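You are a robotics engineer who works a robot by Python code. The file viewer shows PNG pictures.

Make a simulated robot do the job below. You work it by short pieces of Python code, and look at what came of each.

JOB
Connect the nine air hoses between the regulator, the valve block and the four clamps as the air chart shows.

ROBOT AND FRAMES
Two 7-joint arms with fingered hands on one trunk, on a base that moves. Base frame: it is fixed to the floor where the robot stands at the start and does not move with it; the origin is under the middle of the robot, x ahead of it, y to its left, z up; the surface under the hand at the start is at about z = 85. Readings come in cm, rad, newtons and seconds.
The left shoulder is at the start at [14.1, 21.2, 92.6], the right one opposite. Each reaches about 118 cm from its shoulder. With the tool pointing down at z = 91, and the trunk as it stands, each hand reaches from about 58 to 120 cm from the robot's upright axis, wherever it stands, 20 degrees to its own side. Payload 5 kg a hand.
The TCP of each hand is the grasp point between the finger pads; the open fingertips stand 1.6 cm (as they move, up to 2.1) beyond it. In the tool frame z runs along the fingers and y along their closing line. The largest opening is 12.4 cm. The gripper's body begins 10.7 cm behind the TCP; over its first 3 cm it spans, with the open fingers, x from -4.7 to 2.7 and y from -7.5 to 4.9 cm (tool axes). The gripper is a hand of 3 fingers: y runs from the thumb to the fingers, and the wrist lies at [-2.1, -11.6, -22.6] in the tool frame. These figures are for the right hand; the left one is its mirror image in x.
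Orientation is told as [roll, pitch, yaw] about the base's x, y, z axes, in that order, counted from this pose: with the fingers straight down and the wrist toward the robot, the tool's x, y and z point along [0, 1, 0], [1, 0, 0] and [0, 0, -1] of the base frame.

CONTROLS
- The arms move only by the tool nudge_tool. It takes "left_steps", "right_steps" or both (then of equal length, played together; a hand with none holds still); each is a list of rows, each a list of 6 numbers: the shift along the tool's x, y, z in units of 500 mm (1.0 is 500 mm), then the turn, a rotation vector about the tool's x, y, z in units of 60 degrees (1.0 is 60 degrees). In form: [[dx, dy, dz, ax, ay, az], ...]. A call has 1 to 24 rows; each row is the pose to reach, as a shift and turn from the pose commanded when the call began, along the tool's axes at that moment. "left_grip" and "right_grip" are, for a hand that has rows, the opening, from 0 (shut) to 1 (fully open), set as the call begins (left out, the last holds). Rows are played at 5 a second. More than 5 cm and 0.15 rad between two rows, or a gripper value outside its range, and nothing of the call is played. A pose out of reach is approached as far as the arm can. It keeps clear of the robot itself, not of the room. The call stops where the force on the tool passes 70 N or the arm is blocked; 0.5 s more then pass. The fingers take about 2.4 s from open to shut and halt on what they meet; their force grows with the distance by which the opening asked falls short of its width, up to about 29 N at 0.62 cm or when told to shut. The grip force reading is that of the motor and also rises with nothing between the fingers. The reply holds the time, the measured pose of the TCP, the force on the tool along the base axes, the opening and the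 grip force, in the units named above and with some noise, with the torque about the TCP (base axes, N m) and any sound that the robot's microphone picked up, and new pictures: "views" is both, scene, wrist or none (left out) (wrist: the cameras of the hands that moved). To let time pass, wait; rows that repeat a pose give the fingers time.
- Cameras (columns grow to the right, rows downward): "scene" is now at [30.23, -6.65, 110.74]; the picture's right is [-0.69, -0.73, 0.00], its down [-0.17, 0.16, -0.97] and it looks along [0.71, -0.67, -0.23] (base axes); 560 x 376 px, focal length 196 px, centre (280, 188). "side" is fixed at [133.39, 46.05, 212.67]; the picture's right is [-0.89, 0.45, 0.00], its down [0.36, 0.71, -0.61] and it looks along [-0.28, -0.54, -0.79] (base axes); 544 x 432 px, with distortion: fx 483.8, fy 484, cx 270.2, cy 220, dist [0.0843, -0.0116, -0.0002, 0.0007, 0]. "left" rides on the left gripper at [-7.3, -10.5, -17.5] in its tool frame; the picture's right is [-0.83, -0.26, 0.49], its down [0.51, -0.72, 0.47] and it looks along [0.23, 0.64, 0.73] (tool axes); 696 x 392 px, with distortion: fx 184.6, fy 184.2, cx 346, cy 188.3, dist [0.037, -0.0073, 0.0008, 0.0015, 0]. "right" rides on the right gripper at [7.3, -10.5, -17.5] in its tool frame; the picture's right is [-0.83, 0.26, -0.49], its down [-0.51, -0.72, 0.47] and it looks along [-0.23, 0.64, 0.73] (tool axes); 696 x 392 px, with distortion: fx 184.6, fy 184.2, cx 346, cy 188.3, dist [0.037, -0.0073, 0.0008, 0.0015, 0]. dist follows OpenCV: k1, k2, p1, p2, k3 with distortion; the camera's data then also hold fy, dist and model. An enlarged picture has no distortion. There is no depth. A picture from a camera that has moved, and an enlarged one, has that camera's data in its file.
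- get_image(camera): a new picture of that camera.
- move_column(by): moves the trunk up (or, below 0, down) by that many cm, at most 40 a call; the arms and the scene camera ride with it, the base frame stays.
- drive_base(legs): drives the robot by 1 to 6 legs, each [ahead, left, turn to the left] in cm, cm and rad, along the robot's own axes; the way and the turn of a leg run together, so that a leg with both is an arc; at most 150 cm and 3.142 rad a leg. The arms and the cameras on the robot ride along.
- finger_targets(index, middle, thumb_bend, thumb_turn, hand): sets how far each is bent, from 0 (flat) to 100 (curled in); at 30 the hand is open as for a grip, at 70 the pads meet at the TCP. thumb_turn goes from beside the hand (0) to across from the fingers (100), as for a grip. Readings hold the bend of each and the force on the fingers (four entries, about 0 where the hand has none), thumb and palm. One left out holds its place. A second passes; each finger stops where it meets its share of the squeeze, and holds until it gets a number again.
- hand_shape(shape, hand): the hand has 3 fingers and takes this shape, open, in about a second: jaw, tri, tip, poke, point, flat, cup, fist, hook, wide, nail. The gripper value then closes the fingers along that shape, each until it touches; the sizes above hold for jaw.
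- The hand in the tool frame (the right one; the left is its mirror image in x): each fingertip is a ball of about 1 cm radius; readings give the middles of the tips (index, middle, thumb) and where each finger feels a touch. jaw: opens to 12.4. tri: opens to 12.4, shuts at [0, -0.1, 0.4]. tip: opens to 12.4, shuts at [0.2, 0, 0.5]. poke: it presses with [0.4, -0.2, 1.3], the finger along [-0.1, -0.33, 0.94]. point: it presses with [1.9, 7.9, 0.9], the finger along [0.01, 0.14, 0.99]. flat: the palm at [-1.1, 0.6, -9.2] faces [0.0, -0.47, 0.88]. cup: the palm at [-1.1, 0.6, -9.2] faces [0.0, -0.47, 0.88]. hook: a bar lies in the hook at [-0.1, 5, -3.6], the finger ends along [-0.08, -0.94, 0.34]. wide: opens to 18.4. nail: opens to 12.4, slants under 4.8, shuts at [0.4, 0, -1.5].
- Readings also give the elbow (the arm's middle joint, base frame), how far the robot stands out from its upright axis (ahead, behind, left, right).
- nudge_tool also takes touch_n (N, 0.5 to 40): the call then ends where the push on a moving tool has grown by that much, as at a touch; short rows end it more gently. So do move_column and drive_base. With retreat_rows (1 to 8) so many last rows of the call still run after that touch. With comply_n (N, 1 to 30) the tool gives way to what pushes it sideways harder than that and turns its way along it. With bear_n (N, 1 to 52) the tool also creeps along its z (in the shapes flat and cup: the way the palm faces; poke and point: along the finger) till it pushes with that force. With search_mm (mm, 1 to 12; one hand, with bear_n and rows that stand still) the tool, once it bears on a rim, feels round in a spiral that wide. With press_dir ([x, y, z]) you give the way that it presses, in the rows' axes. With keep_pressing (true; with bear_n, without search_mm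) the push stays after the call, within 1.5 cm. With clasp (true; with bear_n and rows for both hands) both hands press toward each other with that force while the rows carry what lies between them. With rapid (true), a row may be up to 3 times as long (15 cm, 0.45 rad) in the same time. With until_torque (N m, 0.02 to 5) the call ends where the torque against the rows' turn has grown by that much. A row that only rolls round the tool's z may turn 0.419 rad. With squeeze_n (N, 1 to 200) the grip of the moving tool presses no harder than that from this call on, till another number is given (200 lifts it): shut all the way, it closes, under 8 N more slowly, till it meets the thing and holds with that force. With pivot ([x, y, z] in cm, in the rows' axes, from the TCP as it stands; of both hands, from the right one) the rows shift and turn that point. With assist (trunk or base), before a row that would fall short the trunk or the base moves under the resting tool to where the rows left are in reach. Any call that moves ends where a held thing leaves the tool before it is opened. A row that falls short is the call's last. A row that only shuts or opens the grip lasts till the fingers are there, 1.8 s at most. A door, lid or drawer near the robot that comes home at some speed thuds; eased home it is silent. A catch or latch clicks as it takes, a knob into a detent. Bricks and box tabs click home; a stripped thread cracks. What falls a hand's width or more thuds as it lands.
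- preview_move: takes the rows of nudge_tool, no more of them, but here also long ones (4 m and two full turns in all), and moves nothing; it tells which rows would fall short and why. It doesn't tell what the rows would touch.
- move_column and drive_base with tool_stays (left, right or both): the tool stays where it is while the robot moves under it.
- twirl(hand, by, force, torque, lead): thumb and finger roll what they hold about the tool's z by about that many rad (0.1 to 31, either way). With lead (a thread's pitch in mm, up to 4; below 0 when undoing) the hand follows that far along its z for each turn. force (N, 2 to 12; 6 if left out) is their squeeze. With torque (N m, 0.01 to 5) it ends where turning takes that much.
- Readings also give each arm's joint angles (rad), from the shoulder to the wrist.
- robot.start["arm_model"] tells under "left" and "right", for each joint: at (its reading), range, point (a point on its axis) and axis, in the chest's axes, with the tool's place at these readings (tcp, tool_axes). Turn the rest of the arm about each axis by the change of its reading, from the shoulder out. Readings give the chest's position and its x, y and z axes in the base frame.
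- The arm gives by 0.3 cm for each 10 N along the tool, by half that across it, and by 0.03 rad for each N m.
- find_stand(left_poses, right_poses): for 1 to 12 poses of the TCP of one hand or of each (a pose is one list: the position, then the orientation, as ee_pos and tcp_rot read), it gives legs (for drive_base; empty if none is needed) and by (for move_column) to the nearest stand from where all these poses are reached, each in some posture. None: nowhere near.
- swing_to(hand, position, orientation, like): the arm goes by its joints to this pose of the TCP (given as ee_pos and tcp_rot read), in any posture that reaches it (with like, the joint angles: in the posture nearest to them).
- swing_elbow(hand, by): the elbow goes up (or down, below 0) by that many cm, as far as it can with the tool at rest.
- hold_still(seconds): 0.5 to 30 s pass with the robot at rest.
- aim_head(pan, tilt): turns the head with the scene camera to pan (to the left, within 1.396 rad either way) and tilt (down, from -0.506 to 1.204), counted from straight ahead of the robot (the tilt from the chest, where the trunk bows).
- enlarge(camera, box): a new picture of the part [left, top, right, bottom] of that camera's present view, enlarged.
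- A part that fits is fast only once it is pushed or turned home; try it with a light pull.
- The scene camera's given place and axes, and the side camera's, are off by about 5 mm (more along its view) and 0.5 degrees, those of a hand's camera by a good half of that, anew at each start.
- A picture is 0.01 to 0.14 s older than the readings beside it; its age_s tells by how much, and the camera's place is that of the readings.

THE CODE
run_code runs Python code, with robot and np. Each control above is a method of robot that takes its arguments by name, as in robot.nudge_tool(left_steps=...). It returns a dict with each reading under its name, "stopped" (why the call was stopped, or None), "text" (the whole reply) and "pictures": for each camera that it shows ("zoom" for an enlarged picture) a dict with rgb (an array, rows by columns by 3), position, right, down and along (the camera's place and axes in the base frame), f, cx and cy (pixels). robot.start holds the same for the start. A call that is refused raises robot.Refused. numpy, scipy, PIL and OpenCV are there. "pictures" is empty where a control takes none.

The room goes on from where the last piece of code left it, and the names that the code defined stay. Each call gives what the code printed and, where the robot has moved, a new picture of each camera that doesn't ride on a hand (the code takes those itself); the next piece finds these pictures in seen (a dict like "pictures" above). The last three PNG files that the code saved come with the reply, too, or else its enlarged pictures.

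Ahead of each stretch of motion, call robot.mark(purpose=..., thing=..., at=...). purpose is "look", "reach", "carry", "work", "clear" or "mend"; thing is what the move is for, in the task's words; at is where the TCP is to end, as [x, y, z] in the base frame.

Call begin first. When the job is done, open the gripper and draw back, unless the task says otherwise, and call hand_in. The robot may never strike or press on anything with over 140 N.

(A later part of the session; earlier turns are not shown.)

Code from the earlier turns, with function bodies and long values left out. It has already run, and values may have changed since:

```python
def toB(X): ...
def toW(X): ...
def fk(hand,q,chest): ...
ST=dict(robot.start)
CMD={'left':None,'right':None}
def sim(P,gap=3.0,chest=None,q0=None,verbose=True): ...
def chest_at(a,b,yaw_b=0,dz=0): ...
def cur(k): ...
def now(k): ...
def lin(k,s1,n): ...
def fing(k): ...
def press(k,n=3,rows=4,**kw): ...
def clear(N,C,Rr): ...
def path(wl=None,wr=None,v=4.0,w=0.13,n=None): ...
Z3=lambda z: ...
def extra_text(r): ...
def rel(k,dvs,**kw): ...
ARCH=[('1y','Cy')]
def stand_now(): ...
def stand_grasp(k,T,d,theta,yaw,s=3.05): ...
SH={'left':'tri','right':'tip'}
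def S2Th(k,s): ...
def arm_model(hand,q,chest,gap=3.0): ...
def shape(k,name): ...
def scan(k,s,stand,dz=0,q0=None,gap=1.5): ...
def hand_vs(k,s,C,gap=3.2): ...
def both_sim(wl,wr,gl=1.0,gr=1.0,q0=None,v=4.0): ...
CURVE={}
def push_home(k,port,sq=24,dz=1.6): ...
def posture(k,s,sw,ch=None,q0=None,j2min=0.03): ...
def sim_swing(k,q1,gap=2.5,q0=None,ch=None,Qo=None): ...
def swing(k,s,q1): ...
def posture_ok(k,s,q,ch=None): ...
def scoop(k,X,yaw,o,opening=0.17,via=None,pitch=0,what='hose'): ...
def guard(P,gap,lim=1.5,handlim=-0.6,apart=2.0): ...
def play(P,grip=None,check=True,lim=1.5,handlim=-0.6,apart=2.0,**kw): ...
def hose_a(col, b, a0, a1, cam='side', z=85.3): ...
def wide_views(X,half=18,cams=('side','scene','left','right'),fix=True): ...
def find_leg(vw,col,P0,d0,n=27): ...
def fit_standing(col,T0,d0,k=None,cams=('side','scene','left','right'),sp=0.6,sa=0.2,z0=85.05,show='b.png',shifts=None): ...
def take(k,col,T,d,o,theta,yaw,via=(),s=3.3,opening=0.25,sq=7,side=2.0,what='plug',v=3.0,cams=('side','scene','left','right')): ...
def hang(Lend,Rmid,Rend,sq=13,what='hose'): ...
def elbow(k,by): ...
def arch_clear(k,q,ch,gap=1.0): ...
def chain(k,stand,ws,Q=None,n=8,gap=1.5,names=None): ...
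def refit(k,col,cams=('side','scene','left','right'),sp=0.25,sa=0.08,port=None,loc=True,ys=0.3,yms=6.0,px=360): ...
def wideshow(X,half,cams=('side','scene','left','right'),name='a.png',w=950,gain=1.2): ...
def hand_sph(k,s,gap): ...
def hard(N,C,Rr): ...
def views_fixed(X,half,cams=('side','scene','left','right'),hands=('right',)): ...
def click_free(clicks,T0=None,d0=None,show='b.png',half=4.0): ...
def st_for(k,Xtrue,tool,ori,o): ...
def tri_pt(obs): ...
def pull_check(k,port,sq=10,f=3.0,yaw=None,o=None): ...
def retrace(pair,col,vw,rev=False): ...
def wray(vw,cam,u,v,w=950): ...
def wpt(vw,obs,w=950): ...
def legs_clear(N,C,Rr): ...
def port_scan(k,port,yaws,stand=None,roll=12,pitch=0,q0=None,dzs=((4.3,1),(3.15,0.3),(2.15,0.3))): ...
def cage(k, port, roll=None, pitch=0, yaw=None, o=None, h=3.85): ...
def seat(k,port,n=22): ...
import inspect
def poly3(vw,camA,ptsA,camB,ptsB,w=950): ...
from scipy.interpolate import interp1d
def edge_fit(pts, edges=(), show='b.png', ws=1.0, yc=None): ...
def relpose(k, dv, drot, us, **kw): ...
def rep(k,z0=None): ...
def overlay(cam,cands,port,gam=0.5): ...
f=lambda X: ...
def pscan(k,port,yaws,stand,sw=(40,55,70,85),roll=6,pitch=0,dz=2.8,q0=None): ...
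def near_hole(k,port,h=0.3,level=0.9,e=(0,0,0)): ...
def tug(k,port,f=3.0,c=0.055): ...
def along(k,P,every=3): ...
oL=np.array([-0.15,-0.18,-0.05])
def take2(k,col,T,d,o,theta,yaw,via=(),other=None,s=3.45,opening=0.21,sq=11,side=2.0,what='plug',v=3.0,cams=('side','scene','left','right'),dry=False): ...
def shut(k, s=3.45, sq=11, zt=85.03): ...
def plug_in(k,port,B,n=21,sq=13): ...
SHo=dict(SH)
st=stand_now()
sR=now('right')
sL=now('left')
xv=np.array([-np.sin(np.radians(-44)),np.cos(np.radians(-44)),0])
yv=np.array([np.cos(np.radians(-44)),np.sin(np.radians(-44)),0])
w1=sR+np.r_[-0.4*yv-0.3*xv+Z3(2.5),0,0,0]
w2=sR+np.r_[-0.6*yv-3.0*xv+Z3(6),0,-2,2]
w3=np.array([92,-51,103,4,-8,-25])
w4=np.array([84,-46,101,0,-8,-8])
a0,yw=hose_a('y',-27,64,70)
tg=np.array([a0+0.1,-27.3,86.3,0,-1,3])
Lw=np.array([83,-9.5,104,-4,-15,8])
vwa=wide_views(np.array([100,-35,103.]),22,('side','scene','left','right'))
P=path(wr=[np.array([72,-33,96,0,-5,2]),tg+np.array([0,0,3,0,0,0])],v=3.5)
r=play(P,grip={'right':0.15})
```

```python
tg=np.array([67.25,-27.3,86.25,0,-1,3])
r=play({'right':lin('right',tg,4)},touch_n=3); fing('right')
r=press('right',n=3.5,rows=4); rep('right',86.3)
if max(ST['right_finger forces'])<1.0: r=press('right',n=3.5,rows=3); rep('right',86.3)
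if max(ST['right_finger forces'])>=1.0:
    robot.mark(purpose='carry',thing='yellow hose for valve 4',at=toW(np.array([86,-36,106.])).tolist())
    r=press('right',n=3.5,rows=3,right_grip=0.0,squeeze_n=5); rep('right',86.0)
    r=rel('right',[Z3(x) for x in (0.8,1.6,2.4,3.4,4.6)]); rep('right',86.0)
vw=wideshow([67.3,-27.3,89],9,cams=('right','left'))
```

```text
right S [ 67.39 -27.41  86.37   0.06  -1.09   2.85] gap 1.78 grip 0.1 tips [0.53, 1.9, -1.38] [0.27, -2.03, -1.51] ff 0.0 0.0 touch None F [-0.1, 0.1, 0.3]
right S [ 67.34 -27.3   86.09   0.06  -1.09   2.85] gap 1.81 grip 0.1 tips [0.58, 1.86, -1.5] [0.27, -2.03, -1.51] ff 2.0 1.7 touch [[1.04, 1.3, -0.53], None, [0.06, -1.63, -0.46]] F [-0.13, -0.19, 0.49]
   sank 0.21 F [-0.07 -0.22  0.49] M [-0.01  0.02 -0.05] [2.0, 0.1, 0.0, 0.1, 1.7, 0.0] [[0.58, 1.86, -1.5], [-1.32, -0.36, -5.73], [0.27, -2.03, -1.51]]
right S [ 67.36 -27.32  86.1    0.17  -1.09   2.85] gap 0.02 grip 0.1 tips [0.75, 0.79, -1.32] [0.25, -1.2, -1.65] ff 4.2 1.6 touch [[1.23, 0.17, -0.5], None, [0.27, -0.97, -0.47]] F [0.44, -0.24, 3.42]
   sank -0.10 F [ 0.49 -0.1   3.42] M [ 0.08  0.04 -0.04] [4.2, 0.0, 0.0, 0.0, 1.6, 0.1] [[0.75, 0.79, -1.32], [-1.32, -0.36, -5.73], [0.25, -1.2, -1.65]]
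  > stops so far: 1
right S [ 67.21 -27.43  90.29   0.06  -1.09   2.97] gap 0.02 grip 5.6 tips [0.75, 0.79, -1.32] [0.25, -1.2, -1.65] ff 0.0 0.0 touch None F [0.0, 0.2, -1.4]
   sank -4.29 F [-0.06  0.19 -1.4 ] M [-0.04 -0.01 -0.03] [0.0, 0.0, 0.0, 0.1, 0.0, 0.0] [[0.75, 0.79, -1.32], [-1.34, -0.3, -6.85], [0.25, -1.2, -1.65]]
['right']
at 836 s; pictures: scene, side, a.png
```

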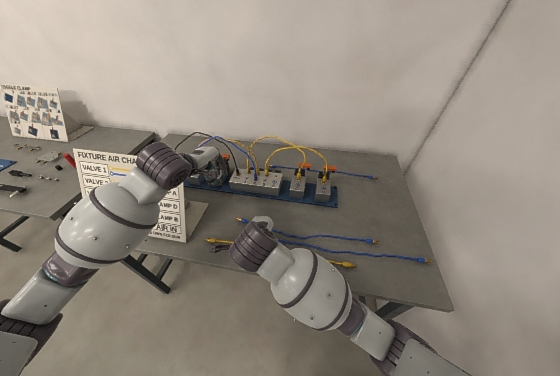

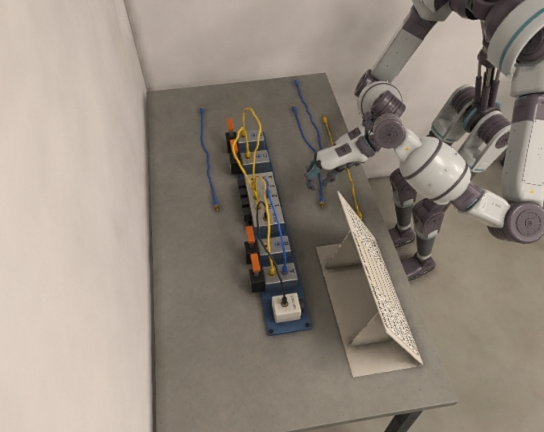

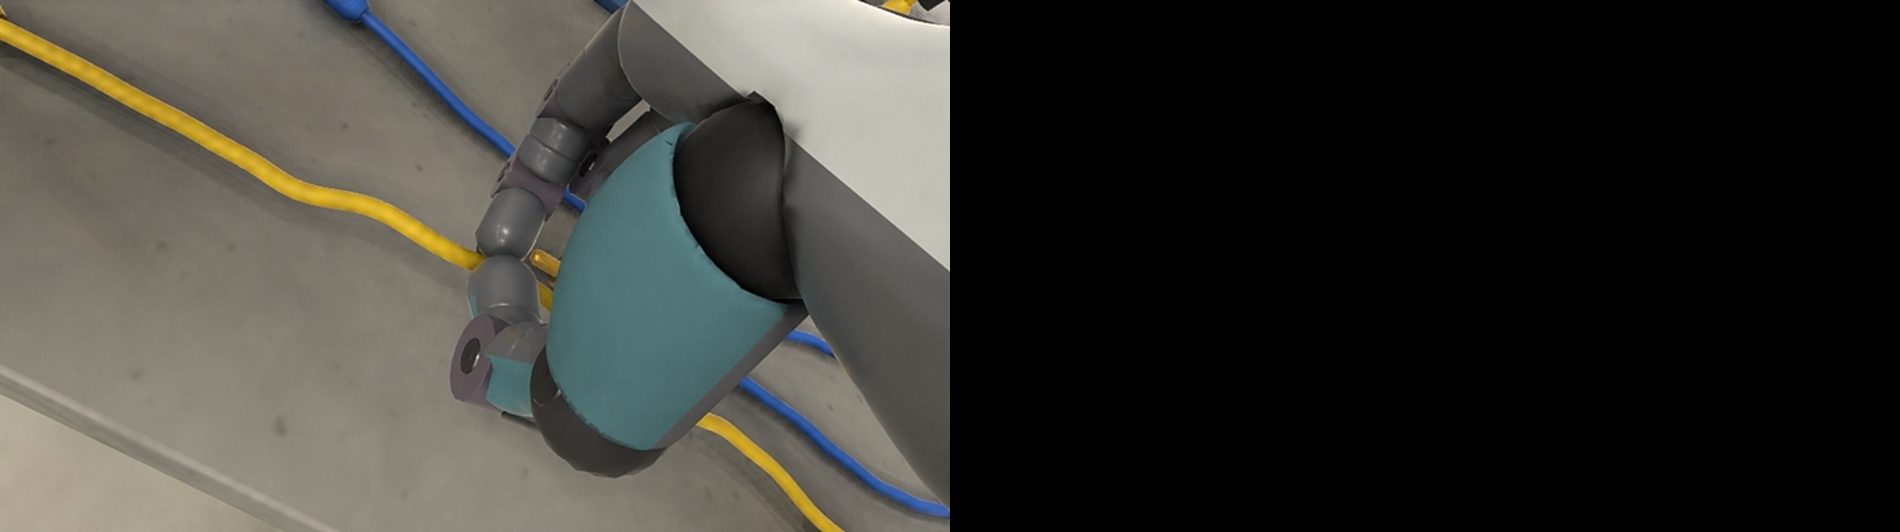

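```python
sR=now('right'); sL=now('left'); Le=np.array([72,-11,94,0,-12,12])
wr=[np.array([67.8,-28.5,100,0,-12,2]),np.array([69,-32,112,0,-29,0]),np.array([73,-36,121,0,-40,-2]),np.array([81,-39,121.5,0,-35,-3]),np.array([86,-38.5,114,3,-23,-4]),np.array([86,-37,105.3,8,-14,-4])]
wl=[sL+(Le-sL)*u for u in (0.01,0.03,0.1,0.35,0.75,1)]
P,Q=both_sim(wl,wr,2.2,0.3,v=3.4); along('right',P,2)
```

```text
sim left N 20 | near 5.9 mMCP CHART 11 | chart 5.9 mMCP 11 | ikerr 0.00 lim 0.15 q [ 0.42  0.82 -0.47  2.37  0.19 -1.37  0.88] elbow [ 21.99  13.62 101.19]
 sim right N 20 | near 3.1 el1 table 7 | chart 25.2 MCP 0 | ikerr 1.55 lim 0.00 q [ 0.67  0.21 -0.48  2.2  -0.13 -1.71  0.75] elbow [ 50.57 -67.27  91.99]
 arms apart 8.3 cam palm1 5
  arches left 11.4 PIP 2b-Ab 0
  arches right 5.2 PIP 3y-Dy 19
0 [ 67 -27  91   0  -2   3] el [ 45 -68  90] sw 25 j6 0.13
2 [ 68 -28  97   0  -8   2] el [ 48 -67  91] sw 26 j6 0.06
4 [ 68 -29 103   0 -17   2] el [ 48 -65  90] sw 24 j6 0.03
6 [ 69 -31 110   0 -26   0] el [ 50 -64  91] sw 26 j6 0.02
8 [ 70 -33 116   0 -34  -1] el [ 53 -64  93] sw 30 j4 0.00
10 [ 73 -36 121   0 -40  -2] el [ 56 -65  95] sw 32 j4 0.00
12 [ 79 -39 121   0 -37  -3] el [ 58 -67  97] sw 31 j4 0.04
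14 [ 84 -39 119   1 -29  -4] el [ 57 -67  96] sw 28 j6 0.15
16 [ 86 -38 112   4 -20  -4] el [ 54 -67  94] sw 24 j6 0.21
18 [ 86 -37 106   7 -15  -4] el [ 51 -67  92] sw 22 j6 0.28
19 [ 86 -37 105   8 -14  -4] el [ 51 -67  92] sw 21 j6 0.30
at 836 s; pictures: none, as the robot has not moved
```

```python
wr=[np.array([68.3,-28.5,100,0,-13,2]),np.array([71.5,-32,111,0,-29,0]),np.array([77,-36.5,120,0,-37,-2]),np.array([83,-39,121.5,0,-33,-3]),np.array([86,-38.5,114,3,-23,-4]),np.array([86,-37,105.0,8,-14,-4])]
P,Q=both_sim(wl,wr,2.2,0.3,v=3.2)
r=play(P); print(extra_text(r)); fing('right'); print(toB(ST['right_elbow']))
vw=wideshow([84,-38,93],18,cams=('side','scene','left','right'))
```

```text
sim left N 21 | near 5.9 mMCP CHART 12 | chart 5.9 mMCP 12 | ikerr 0.00 lim 0.15 q [ 0.42  0.82 -0.47  2.37  0.19 -1.37  0.88] elbow [ 21.99  13.62 101.19]
 sim right N 21 | near 3.3 el1 table 5 | chart 25.2 MCP 0 | ikerr 0.00 lim 0.00 q [ 0.74  0.34 -0.59  2.2  -0.05 -1.72  0.91] elbow [ 53.66 -72.17  94.64]
 arms apart 8.2 cam palm2 5
  arches left 11.4 PIP 2b-Ab 0
  arches right 5.3 PIP 3y-Dy 19
stops so far: 1
right S [ 86.11 -36.76 105.23   8.14 -14.04  -3.8 ] gap 0.02 grip 5.2 tips [0.75, 0.79, -1.32] [0.25, -1.2, -1.65] ff 0.0 0.0 touch None F [0.5, -0.3, 0.5]
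[ 50.98 -66.96  92.26]
['side', 'scene', 'left', 'right']
at 841 s; pictures: scene, side, a.png
```

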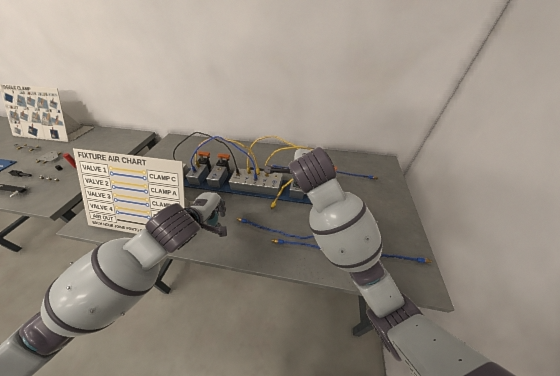

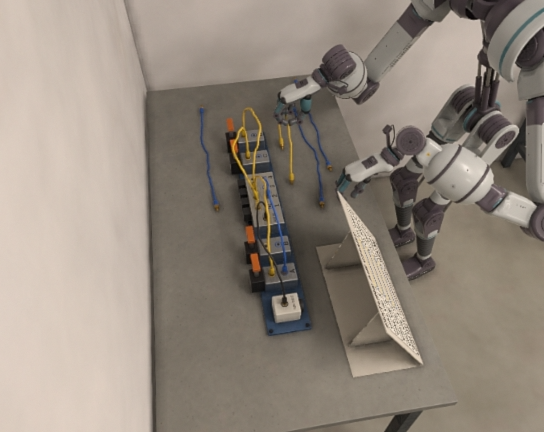

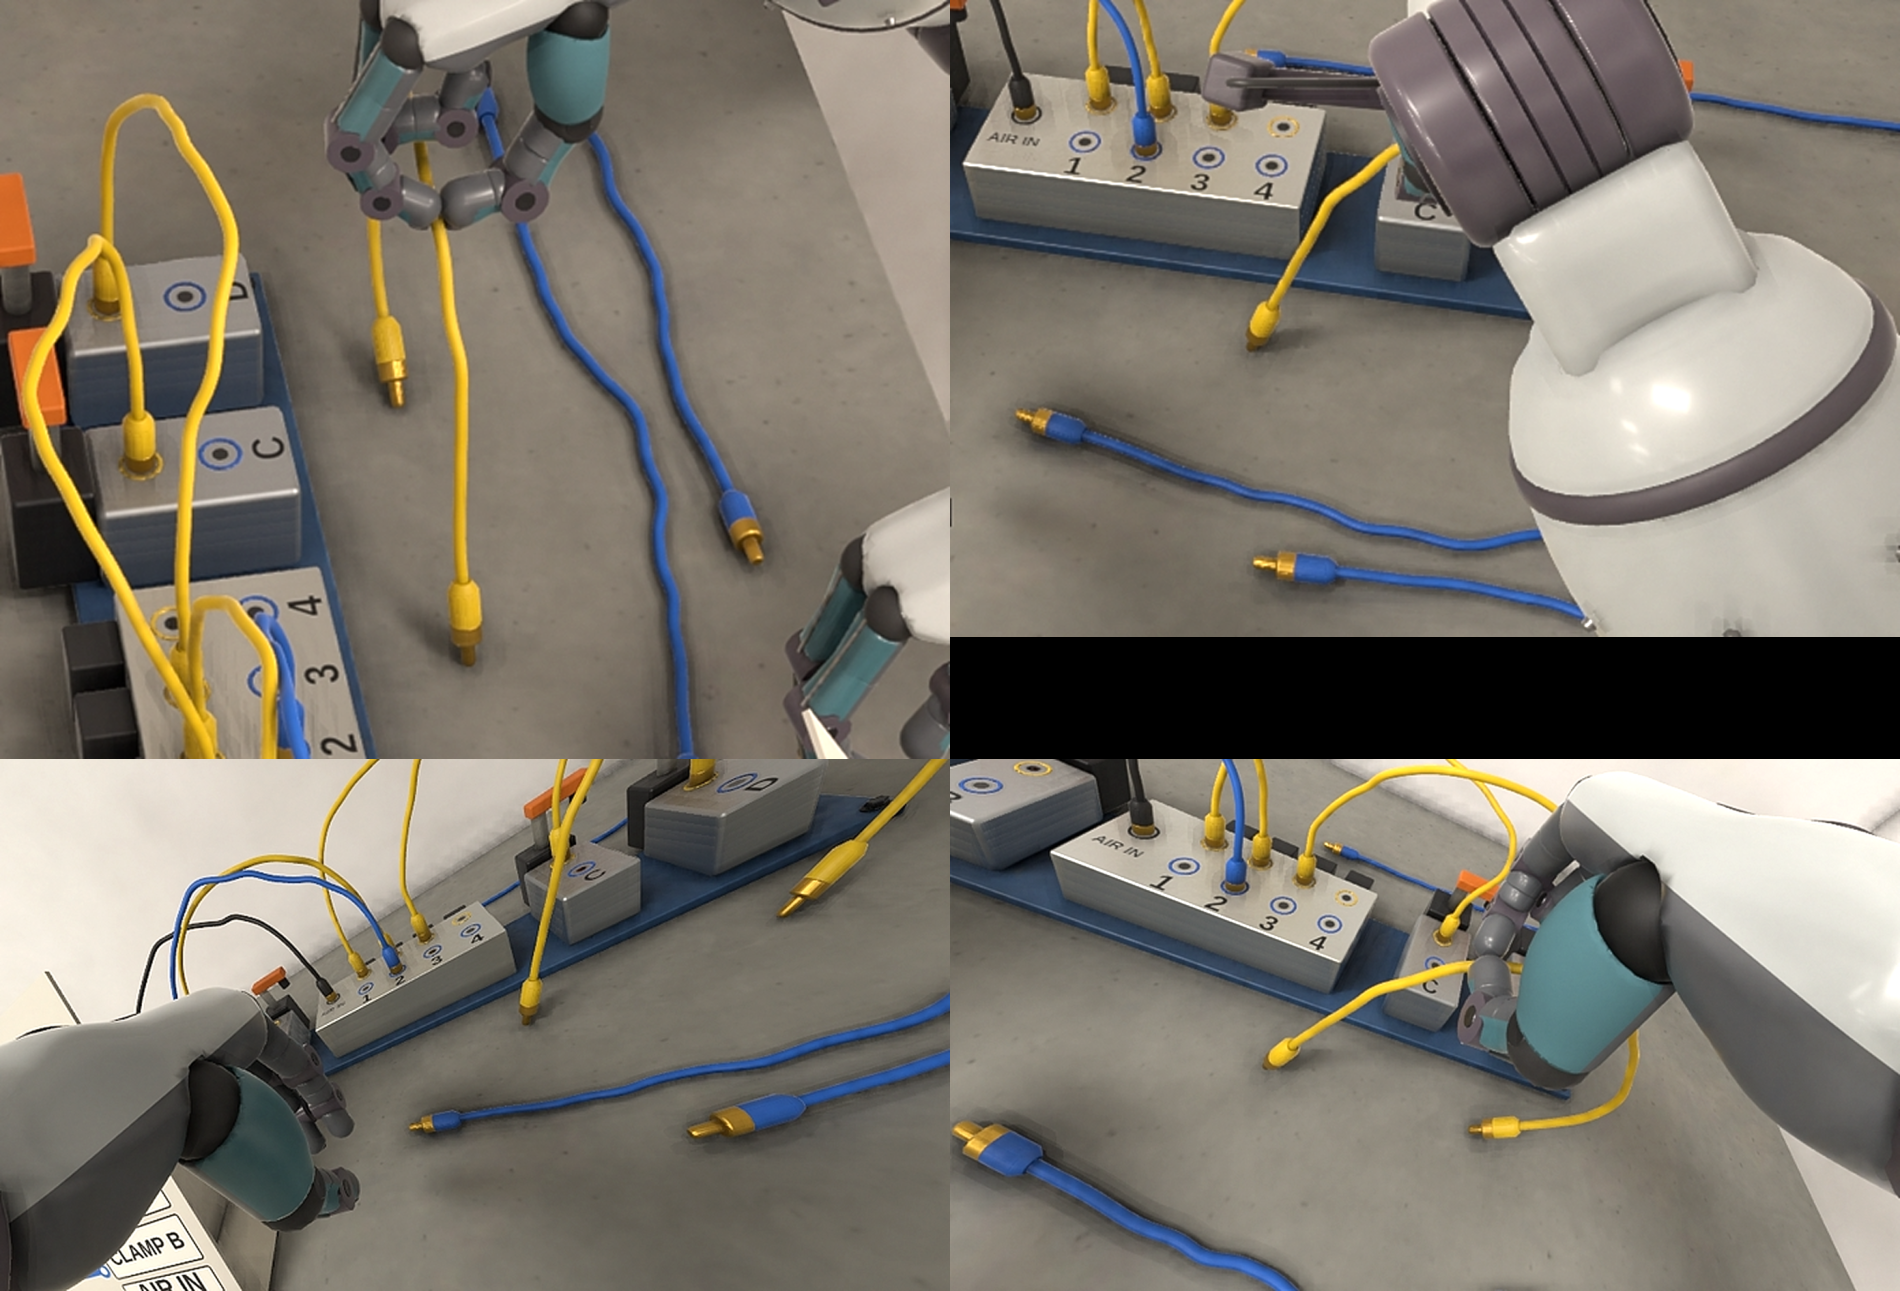

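```python
T=wpt(vw,[('side',468,665),('scene',301,350),('left',526,266)]); H=wpt(vw,[('side',462,580),('scene',320,303),('left',535,219),('right',347,281)])
d=(H-T)/np.linalg.norm(H-T); print(d,np.linalg.norm(H-T))
T,d,oL_=fit_standing('y',T,d,k='left',sp=0.2,sa=0.06); print(oL_)
for th,yaw,Ro in ((76,5,np.zeros(6)),(76,5,np.array([0,0,0,8,0,3])),(72,5,np.array([0,0,0,8,0,3]))):
    take2('left','y',T,d,oL,th,yaw,via=[np.array([79,-16.5,94.5,0,-10,8])],other=cur('right')+Ro,dry=True)
```

```text
point [ 86.34 -26.99  84.84] miss [0.1, 0.09, 0.16]
point [ 86.61 -28.5   89.3 ] miss [0.1, 0.15, 0.13, 0.27]
[ 0.06 -0.32  0.95] 4.7184654627946365
left ports ['Cb', '4y', '4b', '3b', '1b'] shift [-0.08 -0.16  0.06] | vs cmd [-0.34 -0.47 -0.12]
right ports ['4y', '4b', '3b', '1b'] shift [0.03 0.16 0.12] | vs cmd [0.33 0.45 0.21]
scene ports ['By', 'Bb', '4y', '4b', '3b', '1b'] shift [-0.    0.08 -0.01]
tip [ 86.3  -26.99  85.05] dir [ 0.04 -0.33  0.94] elev 70.6 az -82.3 | side 0.43/0.85 scene 0.32/0.75 left 0.59/0.85 right 0.46/0.69
[-0.34 -0.47 -0.12]
grasp [ 86.6 -27.9  88.4   5.3   0.8   5.3]
 sim left N 11 | near 1.4 PIP valve 10 | chart 8.0 mMCP 0 | ikerr 0.00 lim 0.16 q [ 0.83  0.37 -0.8   1.89  0.19 -1.58  0.72] elbow [43.45 -1.72 96.99]
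 sim right N 11 | near 4.0 el1 table 0 | chart 31.5 cam 0 | ikerr 0.00 lim 0.30 q [ 0.67  0.21 -0.49  2.2  -0.13 -1.7   0.75] elbow [ 50.36 -67.41  91.94]
 arms apart -1.0 wr1 cam 7
  arches left 7.2 mPIP 2b-Ab 7
grasp [ 86.6 -27.9  88.4   5.3   0.8   5.3]
 sim left N 11 | near 1.4 PIP valve 10 | chart 8.0 mMCP 0 | ikerr 0.00 lim 0.16 q [ 0.83  0.37 -0.8   1.89  0.19 -1.58  0.72] elbow [43.45 -1.72 96.99]
 sim right N 11 | near 4.0 el1 table 0 | chart 31.8 cam 0 | ikerr 0.00 lim 0.29 q [ 0.61  0.23 -0.4   2.22  0.02 -1.57  0.75] elbow [ 48.19 -68.98  91.05]
 arms apart -0.0 cam thenar 8
  arches left 7.2 mPIP 2b-Ab 7
grasp [ 86.6 -27.9  88.4   1.3   0.8   5.3]
 sim left N 11 | near 1.5 PIP valve 10 | chart 8.0 mMCP 0 | ikerr 0.00 lim 0.16 q [ 0.81  0.38 -0.77  1.9   0.23 -1.53  0.73] elbow [42.49 -1.24 96.66]
 sim right N 11 | near 4.0 el1 table 0 | chart 31.8 cam 0 | ikerr 0.00 lim 0.29 q [ 0.61  0.23 -0.4   2.22  0.02 -1.57  0.75] elbow [ 48.19 -68.98  91.05]
 arms apart 0.6 cam thenar 8
  arches left 6.9 mPIP 2b-Ab 7
at 841 s; pictures: b.png
```

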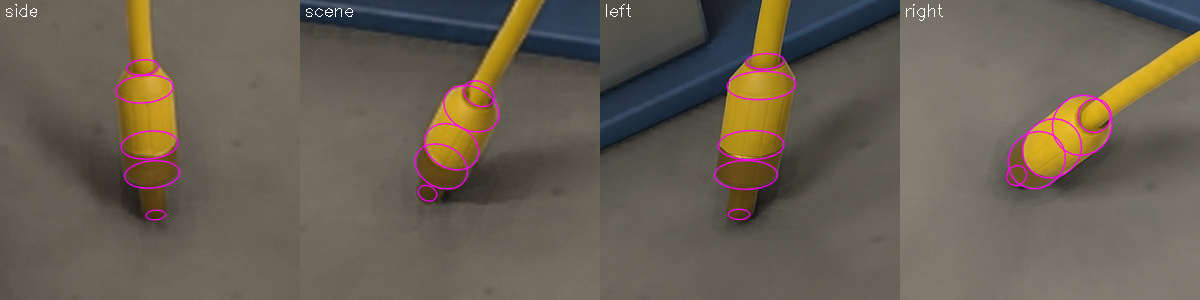

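```python
oL=np.array([-0.15,-0.25,-0.1])
for th,yaw,Ro in ((74,-12,np.array([0,0,0,3,6,0])),(74,-20,np.array([0,0,0,0,0,0])),(74,-20,np.array([0,0,0,5,6,3])),(74,-30,np.array([0,0,0,0,0,0]))):
    take2('left','y',T,d,oL,th,yaw,via=[np.array([79,-17.5,94.5,0,-6,yaw*0.6+4])],other=cur('right')+Ro,dry=True)
```

```text
grasp [ 86.6 -27.9  88.4   2.4   6.1 -10. ]
 sim left N 11 | near 1.0 mPIP valve 10 | chart 8.0 fa19 7 | ikerr 0.00 lim 0.16 q [ 0.9   0.44 -0.81  1.84  0.48 -1.48  0.51] elbow [44.61  1.5  99.67]
 sim right N 11 | near 3.7 el1 table 3 | chart 31.6 cam 0 | ikerr 0.00 lim 0.25 q [ 0.68  0.19 -0.42  2.18 -0.03 -1.76  0.75] elbow [ 50.87 -66.15  92.09]
 arms apart 1.8 cam thenar 8
  arches left 5.7 palm1 3y-Dy 7
grasp [ 86.6 -27.9  88.4   1.5   8.5 -17.4]
 sim left N 11 | near 0.7 mPIP valve 10 | chart 6.7 fa19 7 | ikerr 0.00 lim 0.16 q [ 0.94  0.46 -0.84  1.81  0.6  -1.45  0.39] elbow [ 45.58   2.52 101.08]
 sim right N 11 | near 4.0 el1 table 0 | chart 31.5 cam 0 | ikerr 0.00 lim 0.30 q [ 0.67  0.21 -0.49  2.2  -0.13 -1.7   0.75] elbow [ 50.36 -67.41  91.94]
 arms apart 1.9 cam thenar 8
  arches left 5.0 palm1 3y-Dy 7
grasp [ 86.6 -27.9  88.4   1.5   8.5 -17.4]
 sim left N 11 | near 0.7 mPIP valve 10 | chart 6.7 fa19 7 | ikerr 0.00 lim 0.16 q [ 0.94  0.46 -0.84  1.81  0.6  -1.45  0.39] elbow [ 45.58   2.52 101.08]
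 sim right N 11 | near 4.0 el1 table 0 | chart 31.7 cam 0 | ikerr 0.00 lim 0.30 q [ 0.67  0.2  -0.39  2.18  0.05 -1.71  0.72] elbow [ 50.43 -67.03  91.93]
 arms apart 3.1 cam thenar 8
  arches left 5.0 palm1 3y-Dy 7
grasp [ 86.6 -27.9  88.4  -0.1  11.3 -26.8]
 sim left N 12 | near 0.5 mPIP valve 10 | chart 5.1 fa19 8 | ikerr 0.00 lim 0.16 q [ 1.    0.47 -0.87  1.75  0.76 -1.42  0.24] elbow [ 46.97   3.44 102.91]
 sim right N 12 | near 4.0 el1 table 0 | chart 31.5 cam 0 | ikerr 0.00 lim 0.30 q [ 0.67  0.21 -0.49  2.2  -0.13 -1.7   0.75] elbow [ 50.36 -67.41  91.94]
 arms apart 3.0 cam thenar 10
  arches left 4.2 palm1 3y-Dy 8
at 841 s; pictures: none, as the robot has not moved
```

```python
src=inspect.getsource(take2).replace("side=2.0,","side=2.0,dist=3.5,").replace("back(k,g,3.5,side)","back(k,g,dist,side)"); exec(src)
for th,yaw,Ro in ((76,-10,np.array([0,0,0,4,7,2])),(74,-14,np.array([0,0,0,5,7,3]))):
    take2('left','y',T,d,oL,th,yaw,via=[np.array([80,-17.5,93,0,-4,-2])],other=cur('right')+Ro,side=3.5,dist=1.5,dry=True)
```

```text
grasp [ 86.6 -27.9  88.4   4.6   5.5  -8.2]
 sim left N 11 | near 1.1 mPIP valve 9 | chart 7.7 fa19 7 | ikerr 0.00 lim 0.16 q [ 0.9   0.43 -0.82  1.85  0.42 -1.5   0.53] elbow [44.71  0.95 99.38]
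 sim right N 11 | near 3.7 el1 table 7 | chart 31.6 cam 0 | ikerr 0.00 lim 0.26 q [ 0.68  0.19 -0.4   2.17  0.03 -1.74  0.73] elbow [ 50.89 -66.44  92.13]
 arms apart 2.6 cam tMCP 10
  arches left 5.5 mprox 2b-Ab 7
grasp [ 86.6 -27.9  88.4   2.2   6.7 -11.8]
 sim left N 11 | near 0.8 mPIP valve 9 | chart 6.6 fa19 7 | ikerr 0.00 lim 0.16 q [ 0.9   0.44 -0.81  1.83  0.5  -1.47  0.47] elbow [44.75  1.57 99.81]
 sim right N 11 | near 3.9 el1 table 0 | chart 31.7 cam 0 | ikerr 0.00 lim 0.28 q [ 0.67  0.2  -0.39  2.18  0.06 -1.72  0.72] elbow [ 50.67 -66.75  92.03]
 arms apart 3.1 cam thenar 9
  arches left 5.1 mMCP 2b-Ab 7
at 841 s; pictures: none, as the robot has not moved
```

```python
take2('left','y',T,d,oL,75,-12,via=[np.array([80,-17.5,93,0,-4,-2])],other=cur('right')+np.array([0,0,0,5,7,3]),side=3.5,dist=1.5,opening=0.2,v=2.6,what='yellow plug for valve 4')
```

```text
grasp [ 86.6 -27.9  88.4   3.4   6.1 -10. ]
 sim left N 11 | near 1.0 mPIP valve 9 | chart 7.1 fa19 7 | ikerr 0.00 lim 0.16 q [ 0.9   0.43 -0.82  1.84  0.46 -1.49  0.5 ] elbow [44.71  1.27 99.59]
 sim right N 11 | near 3.9 el1 table 0 | chart 31.7 cam 0 | ikerr 0.00 lim 0.28 q [ 0.67  0.2  -0.39  2.18  0.06 -1.72  0.72] elbow [ 50.67 -66.75  92.03]
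 arms apart 2.9 cam thenar 9
  arches left 5.2 mprox 2b-Ab 7
left S [ 86.36 -28.34  88.34   3.27   5.79  -9.81] gap 2.48 grip 0.1 tips [-1.18, 2.18, 0.54] [0.06, -2.3, 0.31] ff 0.0 0.1 touch None F [0.4, 0.3, -0.6]
left ports ['Db', 'Cb'] shift [-0.16 -0.25 -0.08] | vs cmd [-0.38 -0.59 -0.12]
scene ports ['By', 'Bb'] shift [-0.04  0.06 -0.01]
left tip [ 86.26 -26.99  85.09] dir [-0.03 -0.34  0.94] elev 70.0 az -95.5 | side 0.43/0.85 scene 0.01/0.25 left 0.34/0.57
   in hand: theta 73.4 yawmis -4.0 pinch at 3.51 offset [ 0.27 -0.13 -0.07] | moved [0.19 0.35 0.06]
at 843 s; pictures: scene, side, a.png
```

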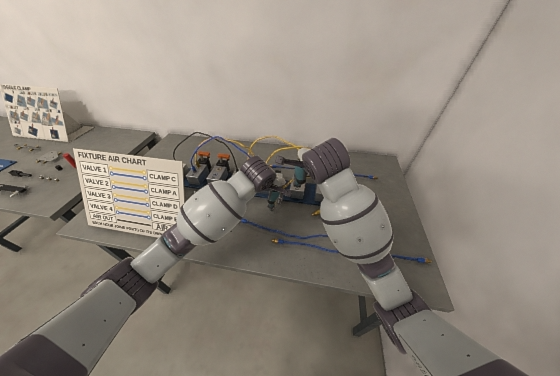

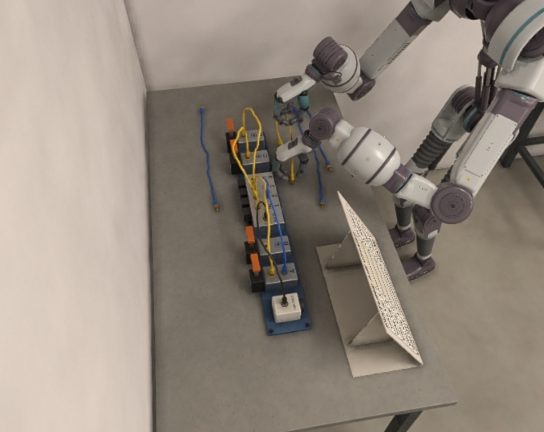

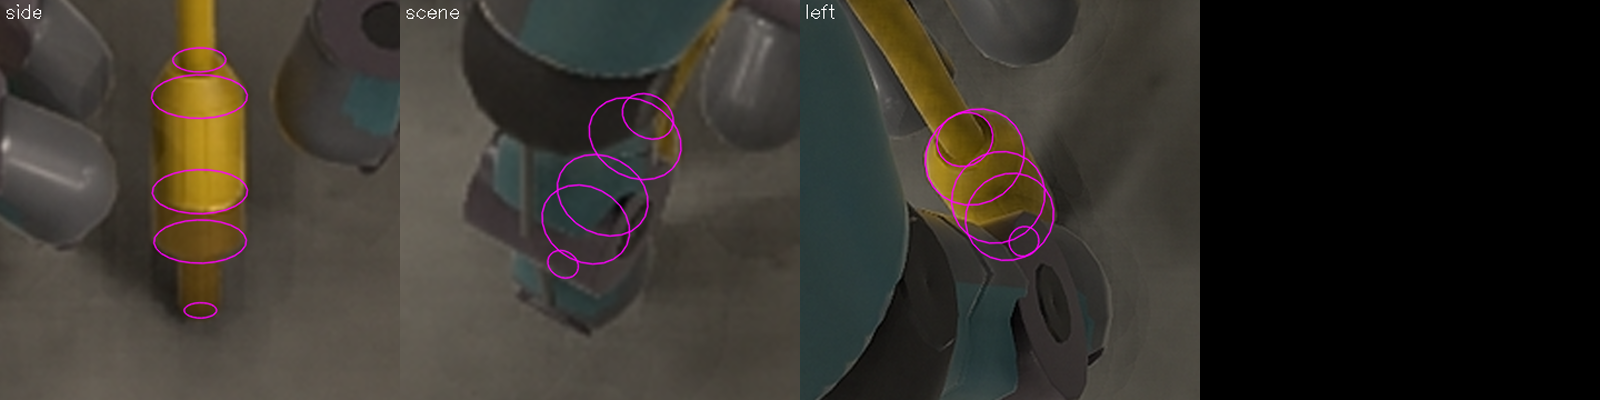

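```python
ok=shut('left',s=3.45,sq=11); print(ok)
sL=now('left'); sR=now('right'); print(sL,sR)
Lend=np.array([90.5,-23.5,121.5,3,-17,8]); Rend=np.array([88,-51.5,100.5,1,-12.5,-18])
L1=sL+np.array([0.5,0.0,8.5,-9,-10,2]); Rmid=sR+np.array([0.5,-4,6.5,0,-5,-2])
L2=np.array([88.5,-21.5,109,-6,-11,0]); R2=Rend.copy(); R2[2]=Rmid[2]; R2[1]=Rend[1]+0.5; R2[3:]=(Rmid[3:]+Rend[3:])/2+np.array([2,-3,2])
P,Q=both_sim([L1],[Rmid],0.5,0.3,v=2.5)
P,Q=both_sim([L1,L2,Lend],[Rmid,R2,Rend],0.5,3.5,v=2.5); along('right',P,4)
print('hose span now %.1f then %.1f'%(np.linalg.norm(sL[:3]+Z3(1)-sR[:3]),np.linalg.norm(L1[:3]+Z3(1)-Rmid[:3])))
```

```text
off (tool) [ 0.3  -0.12  0.04]
  > stops so far: 1
  > stops so far: 1
left S [ 86.37 -27.82  88.27   3.27   5.79  -9.87] gap 0.5 grip 7.5 tips [-1.3, 1.11, 0.65] [-0.01, -1.44, 0.29] ff 5.7 6.7 touch [[-0.77, 0.56, 0.4], [0.56, 0.37, 1.13], [-0.21, -0.61, 0.34]] F [0.05, 0.01, 0.41]
   sank -88.27 F [0.04 0.02 0.41] M [ 0.04 -0.03 -0.03] [5.7, 2.0, 0.0, 0.0, 6.7, 0.0] [[-1.3, 1.11, 0.65], [1.3, 0.86, 0.3], [-0.01, -1.44, 0.29]]
True
[ 86.37 -27.82  88.27   3.27   5.79  -9.87] [ 86.2  -36.78 105.15  12.89  -7.05  -0.76]
 sim left N 5 | near 2.1 mPIP valve 0 | chart 9.2 fa19 0 | ikerr 0.00 lim 0.52 q [ 0.86  0.48 -0.68  1.99  0.51 -1.41  0.57] elbow [42.69  3.19 99.49]
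 sim right N 5 | near 3.4 el2 table 3 | chart 34.3 cam 0 | ikerr 0.00 lim 0.23 q [ 0.76  0.28 -0.37  2.25  0.11 -1.78  0.76] elbow [ 54.46 -70.3   94.8 ]
 arms apart 3.6 cam thenar 0
  arches left 6.3 MCP 3y-Dy 4
  arches right 4.9 PIP 3y-Dy 0
 sim left N 16 | near 2.0 mPIP valve 0 | chart 9.2 fa19 0 | ikerr 0.00 lim 0.19 q [ 1.22  0.41 -0.67  2.08  0.33 -1.82  0.74] elbow [ 54.51   2.43 110.37]
 sim right N 16 | near 3.4 el2 table 2 | chart 34.3 cam 0 | ikerr 0.00 lim 0.21 q [ 0.6   0.4  -0.4   2.19 -0.17 -1.77  0.85] elbow [ 48.32 -76.5   92.85]
 arms apart 3.3 cam tMCP 0
  arches left 6.0 PIP 3y-Dy 6
  arches right 4.9 PIP 3y-Dy 0
0 [ 86 -37 106  13  -7  -1] el [ 52 -69  93] sw 23 j6 0.28
4 [ 87 -42 112  13 -13  -3] el [ 54 -71  95] sw 24 j6 0.23
8 [ 88 -50 112  10 -15  -7] el [ 52 -77  95] sw 27 j4 0.21
12 [ 88 -51 107   5 -14 -14] el [ 50 -77  94] sw 29 j6 0.23
15 [ 88 -52 101   1 -12 -18] el [ 48 -76  93] sw 29 j6 0.24
hose span now 18.2 then 19.0
at 846 s; pictures: scene, side
```

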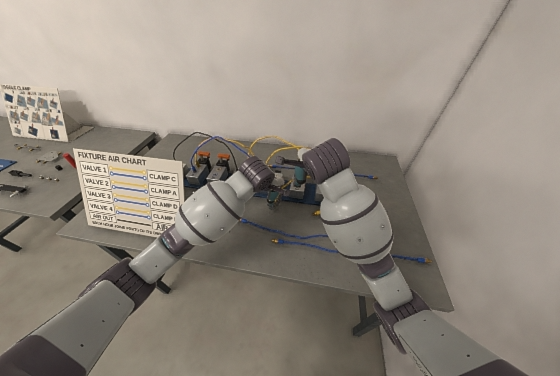

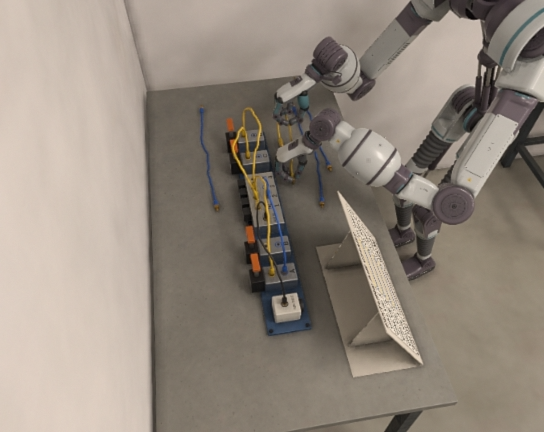

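```python
L1=sL+np.array([0.5,0.0,9.3,-10,-10,2]); Rmid=sR+np.array([0.5,-3.6,6.5,0,-5,-2]); print(np.linalg.norm(L1[:3]+Z3(1)-Rmid[:3]))
P,Q=both_sim([L1],[Rmid],0.5,0.3,v=2.2)
robot.mark(purpose='carry',thing='yellow hose for valve 4',at=S2Th('left',Lend)[0].tolist())
r=play(P); rep('left')
r=play(path(wl=[L2,Lend],wr=[R2,Rend],v=2.5),grip={'right':0.28}); print(extra_text(r)); rep('left'); print(toB(ST['right_elbow']))
vw=wideshow([86,-40,100],22,cams=('side','scene','left','right'))
```

```text
18.135174812033622
 sim left N 6 | near 2.0 mPIP valve 0 | chart 9.2 fa19 0 | ikerr 0.00 lim 0.52 q [ 0.86  0.48 -0.67  2.    0.54 -1.41  0.57] elbow [42.84  3.25 99.63]
 sim right N 6 | near 3.4 el2 table 3 | chart 34.2 cam 0 | ikerr 0.00 lim 0.22 q [ 0.76  0.28 -0.38  2.25  0.1  -1.78  0.76] elbow [ 54.57 -70.    94.82]
 arms apart 3.5 cam thenar 0
  arches left 6.2 MCP 3y-Dy 4
  arches right 4.8 PIP 3y-Dy 1
left S [ 86.97 -27.69  97.7   -6.3   -4.01  -7.63] gap 0.39 grip 8.0 tips [-1.3, 1.11, 0.65] [-0.01, -1.44, 0.29] ff 8.3 6.1 touch [[-0.82, 0.55, 0.51], [0.59, 0.26, 1.05], [-0.23, -0.52, 0.38]] F [-0.3, -0.1, 0.2]
   sank -97.70 F [-0.26 -0.18  0.2 ] M [ 0.06 -0.02  0.01] [8.3, 3.2, 0.0, 0.0, 6.1, 0.0] [[-1.3, 1.11, 0.65], [1.35, 0.66, 0.39], [-0.01, -1.44, 0.29]]
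stops so far: 1
left S [ 90.81 -23.6  121.64   3.27 -16.84   8.12] gap 0.37 grip 8.4 tips [-1.29, 1.04, 0.49] [-0.03, -1.48, 0.29] ff 7.8 6.2 touch [[-0.79, 0.52, 0.38], [0.59, 0.41, 1.1], [-0.23, -0.76, 0.27]] F [0.2, 1.4, -0.4]
   sank -121.64 F [-0.22  1.4  -0.4 ] M [-0.   -0.03 -0.04] [7.8, 2.9, 0.1, 0.0, 6.2, 0.0] [[-1.29, 1.04, 0.49], [1.23, 0.7, 0.38], [-0.03, -1.48, 0.29]]
[ 48.42 -76.16  92.7 ]
['side', 'scene', 'left', 'right']
at 851 s; pictures: scene, side, a.png
```

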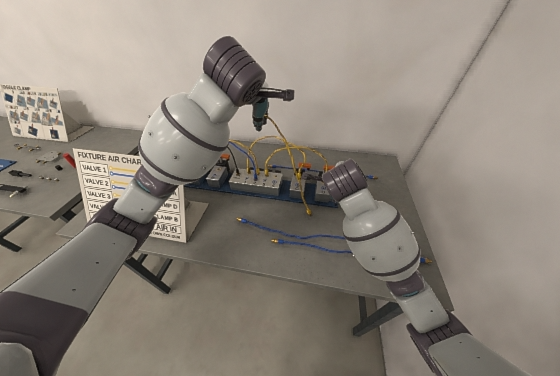

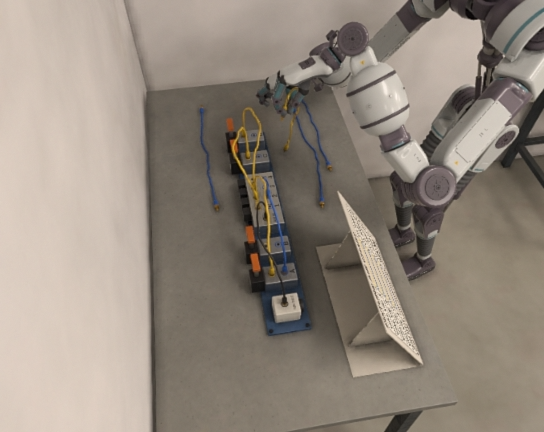

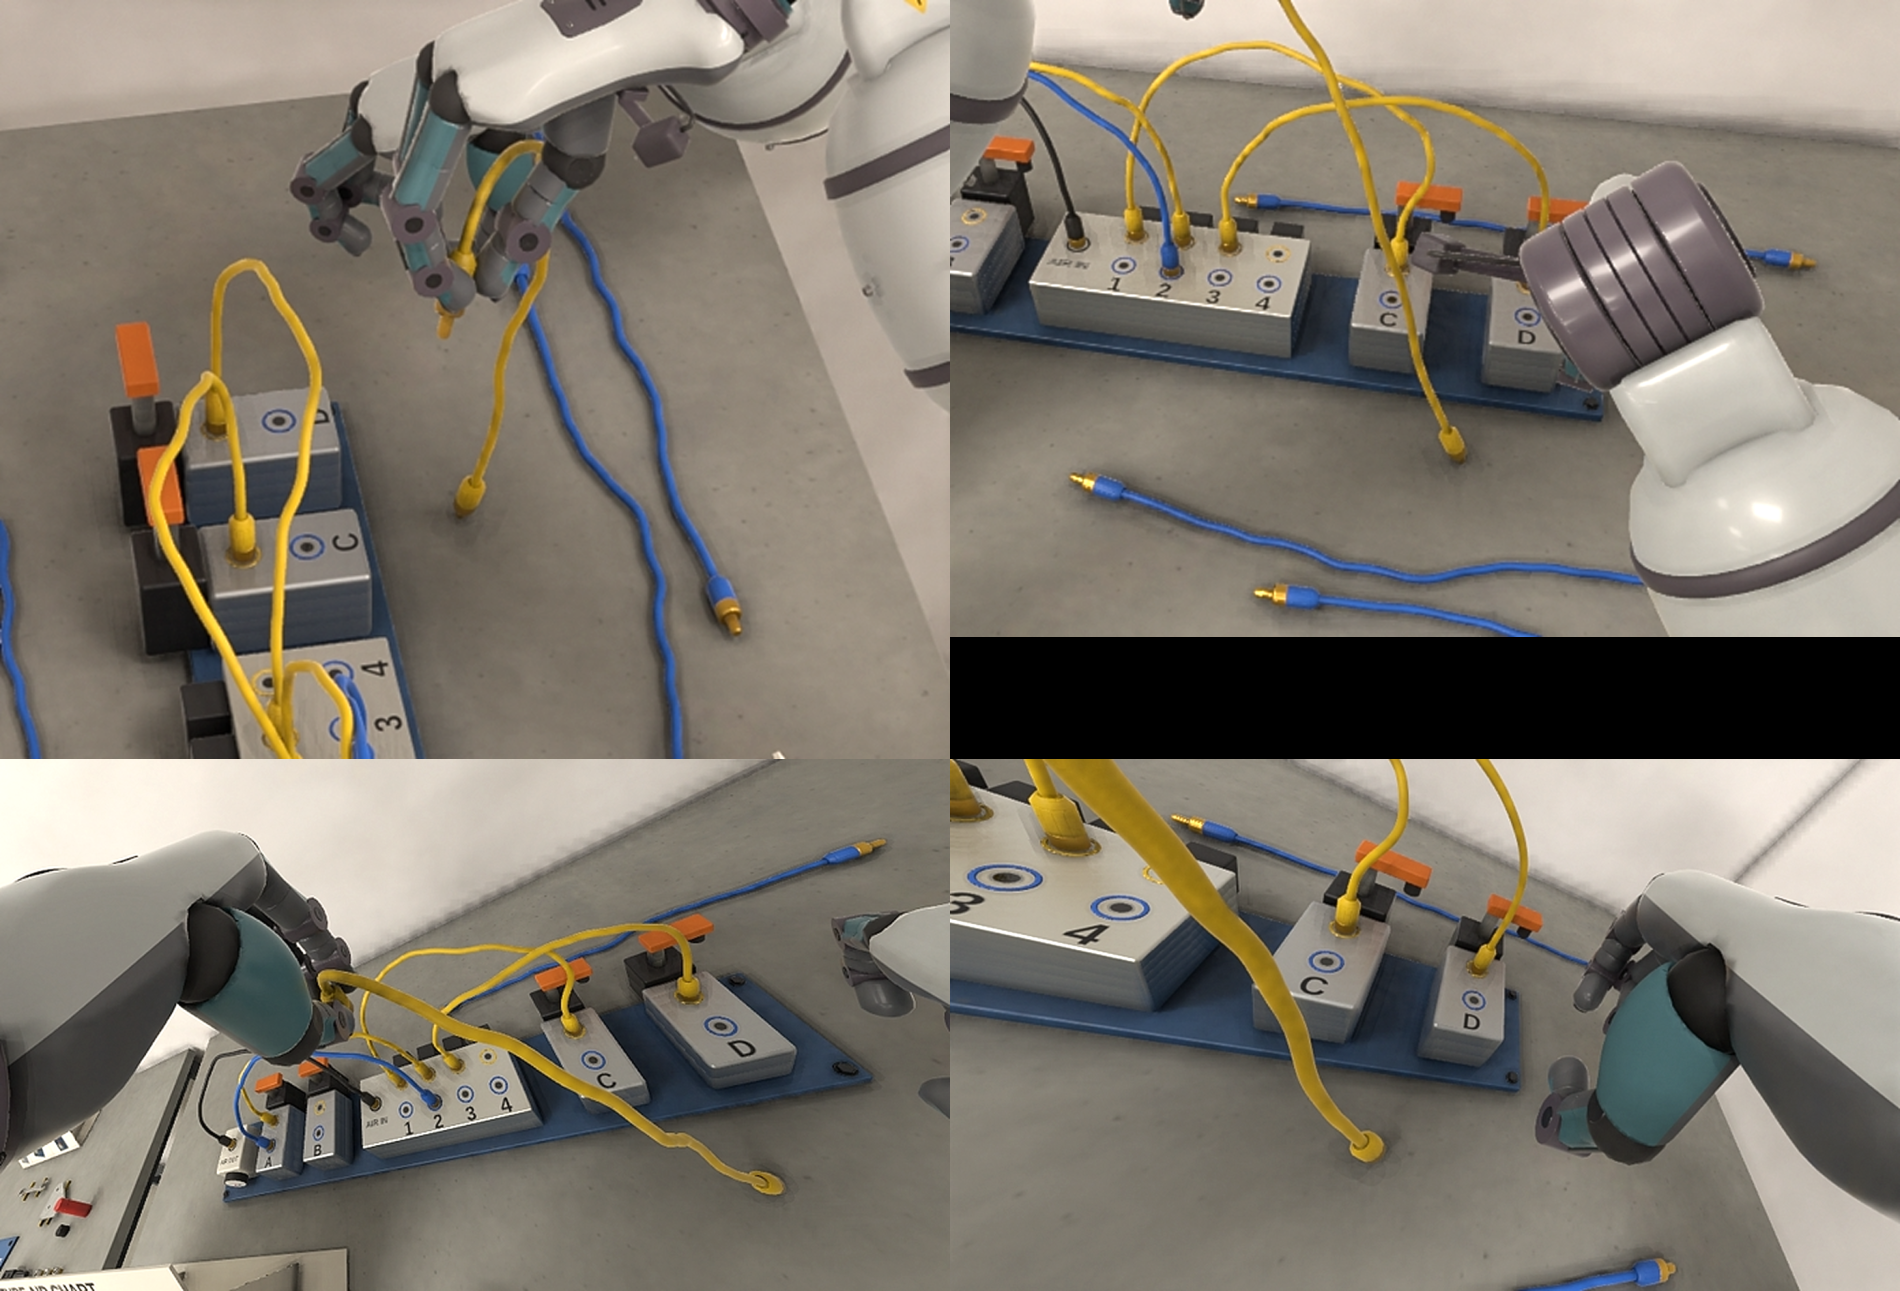

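```python
T=wpt(vw,[('side',460,520),('scene',510,465)]); H=wpt(vw,[('side',477,480),('scene',497,430),('right',409,384),('left',759,421)])
d=(H-T)/np.linalg.norm(H-T); print(d,np.linalg.norm(H-T)); T[2]=85.05
T,d,oR_=fit_standing('y',T,d,k='right',cams=('side','scene','right'),sp=0.15,sa=0.05); print(oR_)
Hs=poly3(vw,'side',[(477,480),(490,430),(500,370),(520,320),(543,275)],'scene',[(497,430),(470,370),(447,280),(425,200),(400,130),(375,60),(335,0)]); print(np.round(Hs,1))
Cv=interp1d(np.arange(len(Hs)),Hs[:,:3],axis=0)(np.linspace(0,len(Hs)-1,50))[3:]
SHo=SH['right']; SH['right']='tri'; oR=np.array([0,0.1,-0.1])
for th,yaw in ((79,-15),(76,-15)):
    g=stand_grasp('right',T-oR,d,th,yaw,s=3.45); print(th,yaw,np.round(g,1),hand_vs('right',g,Cv,2.6))
    take2('right','y',T,d,oR,th,yaw,via=[np.array([87,-49,95,-2,-12,yaw])],dry=True)
SH['right']=SHo
```

```text
point [ 85.73 -43.98  84.6 ] miss [0.05, 0.05]
point [ 85.09 -42.36  89.44] miss [0.06, 0.13, 0.14, 0.12]
[-0.12  0.32  0.94] 5.1413791830775954
right ports ['Db', 'Cb', '4b', '3b'] shift [ 0.1  -0.04 -0.01] | vs cmd [ 0.18  0.32 -0.03]
scene ports ['Db', 'Cb', 'By', 'Bb', '4y', '4b', '3b', '1b'] shift [-0.02  0.07  0.01]
tip [ 85.78 -43.93  85.05] dir [-0.13  0.33  0.93] elev 69.0 az 111.5 | side 0.32/0.72 scene 0.27/0.72 right 0.46/0.62
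[ 0.18  0.32 -0.03]
[[ 85.1 -42.5  89.4   0. ]
 [ 85.  -40.   95.7   0. ]
 [ 84.9 -38.4 101.7   0. ]
 [ 84.1 -37.6 106.    0. ]
 [ 83.1 -36.9 109.6   0. ]]
79 -15 [ 85.3 -42.9  88.4  -6.5 -11.7 -11.3] (-0.2, 'palm1')
grasp [ 85.3 -42.9  88.4  -6.5 -11.7 -11.3]
 sim right N 7 | near 2.9 mtip table 6 | chart 28.6 cam 6 | ikerr 0.00 lim 0.22 q [ 0.56  0.31 -0.63  2.05 -0.35 -1.71  0.89] elbow [ 46.09 -72.35  90.7 ]
 arms apart 16.1 cam wr2 0
  arches right 7.9 PIP 3y-Dy 0
76 -15 [ 85.3 -42.9  88.4  -3.5 -11.7 -11.3] (0.4, 'palm1')
grasp [ 85.3 -42.9  88.4  -3.5 -11.7 -11.3]
 sim right N 7 | near 2.8 mtip table 6 | chart 29.5 cam 6 | ikerr 0.00 lim 0.24 q [ 0.54  0.32 -0.61  2.06 -0.33 -1.67  0.91] elbow [ 45.18 -72.92  90.45]
 arms apart 16.0 cam wr1 0
  arches right 7.9 PIP 3y-Dy 0
at 851 s; pictures: b.png
```

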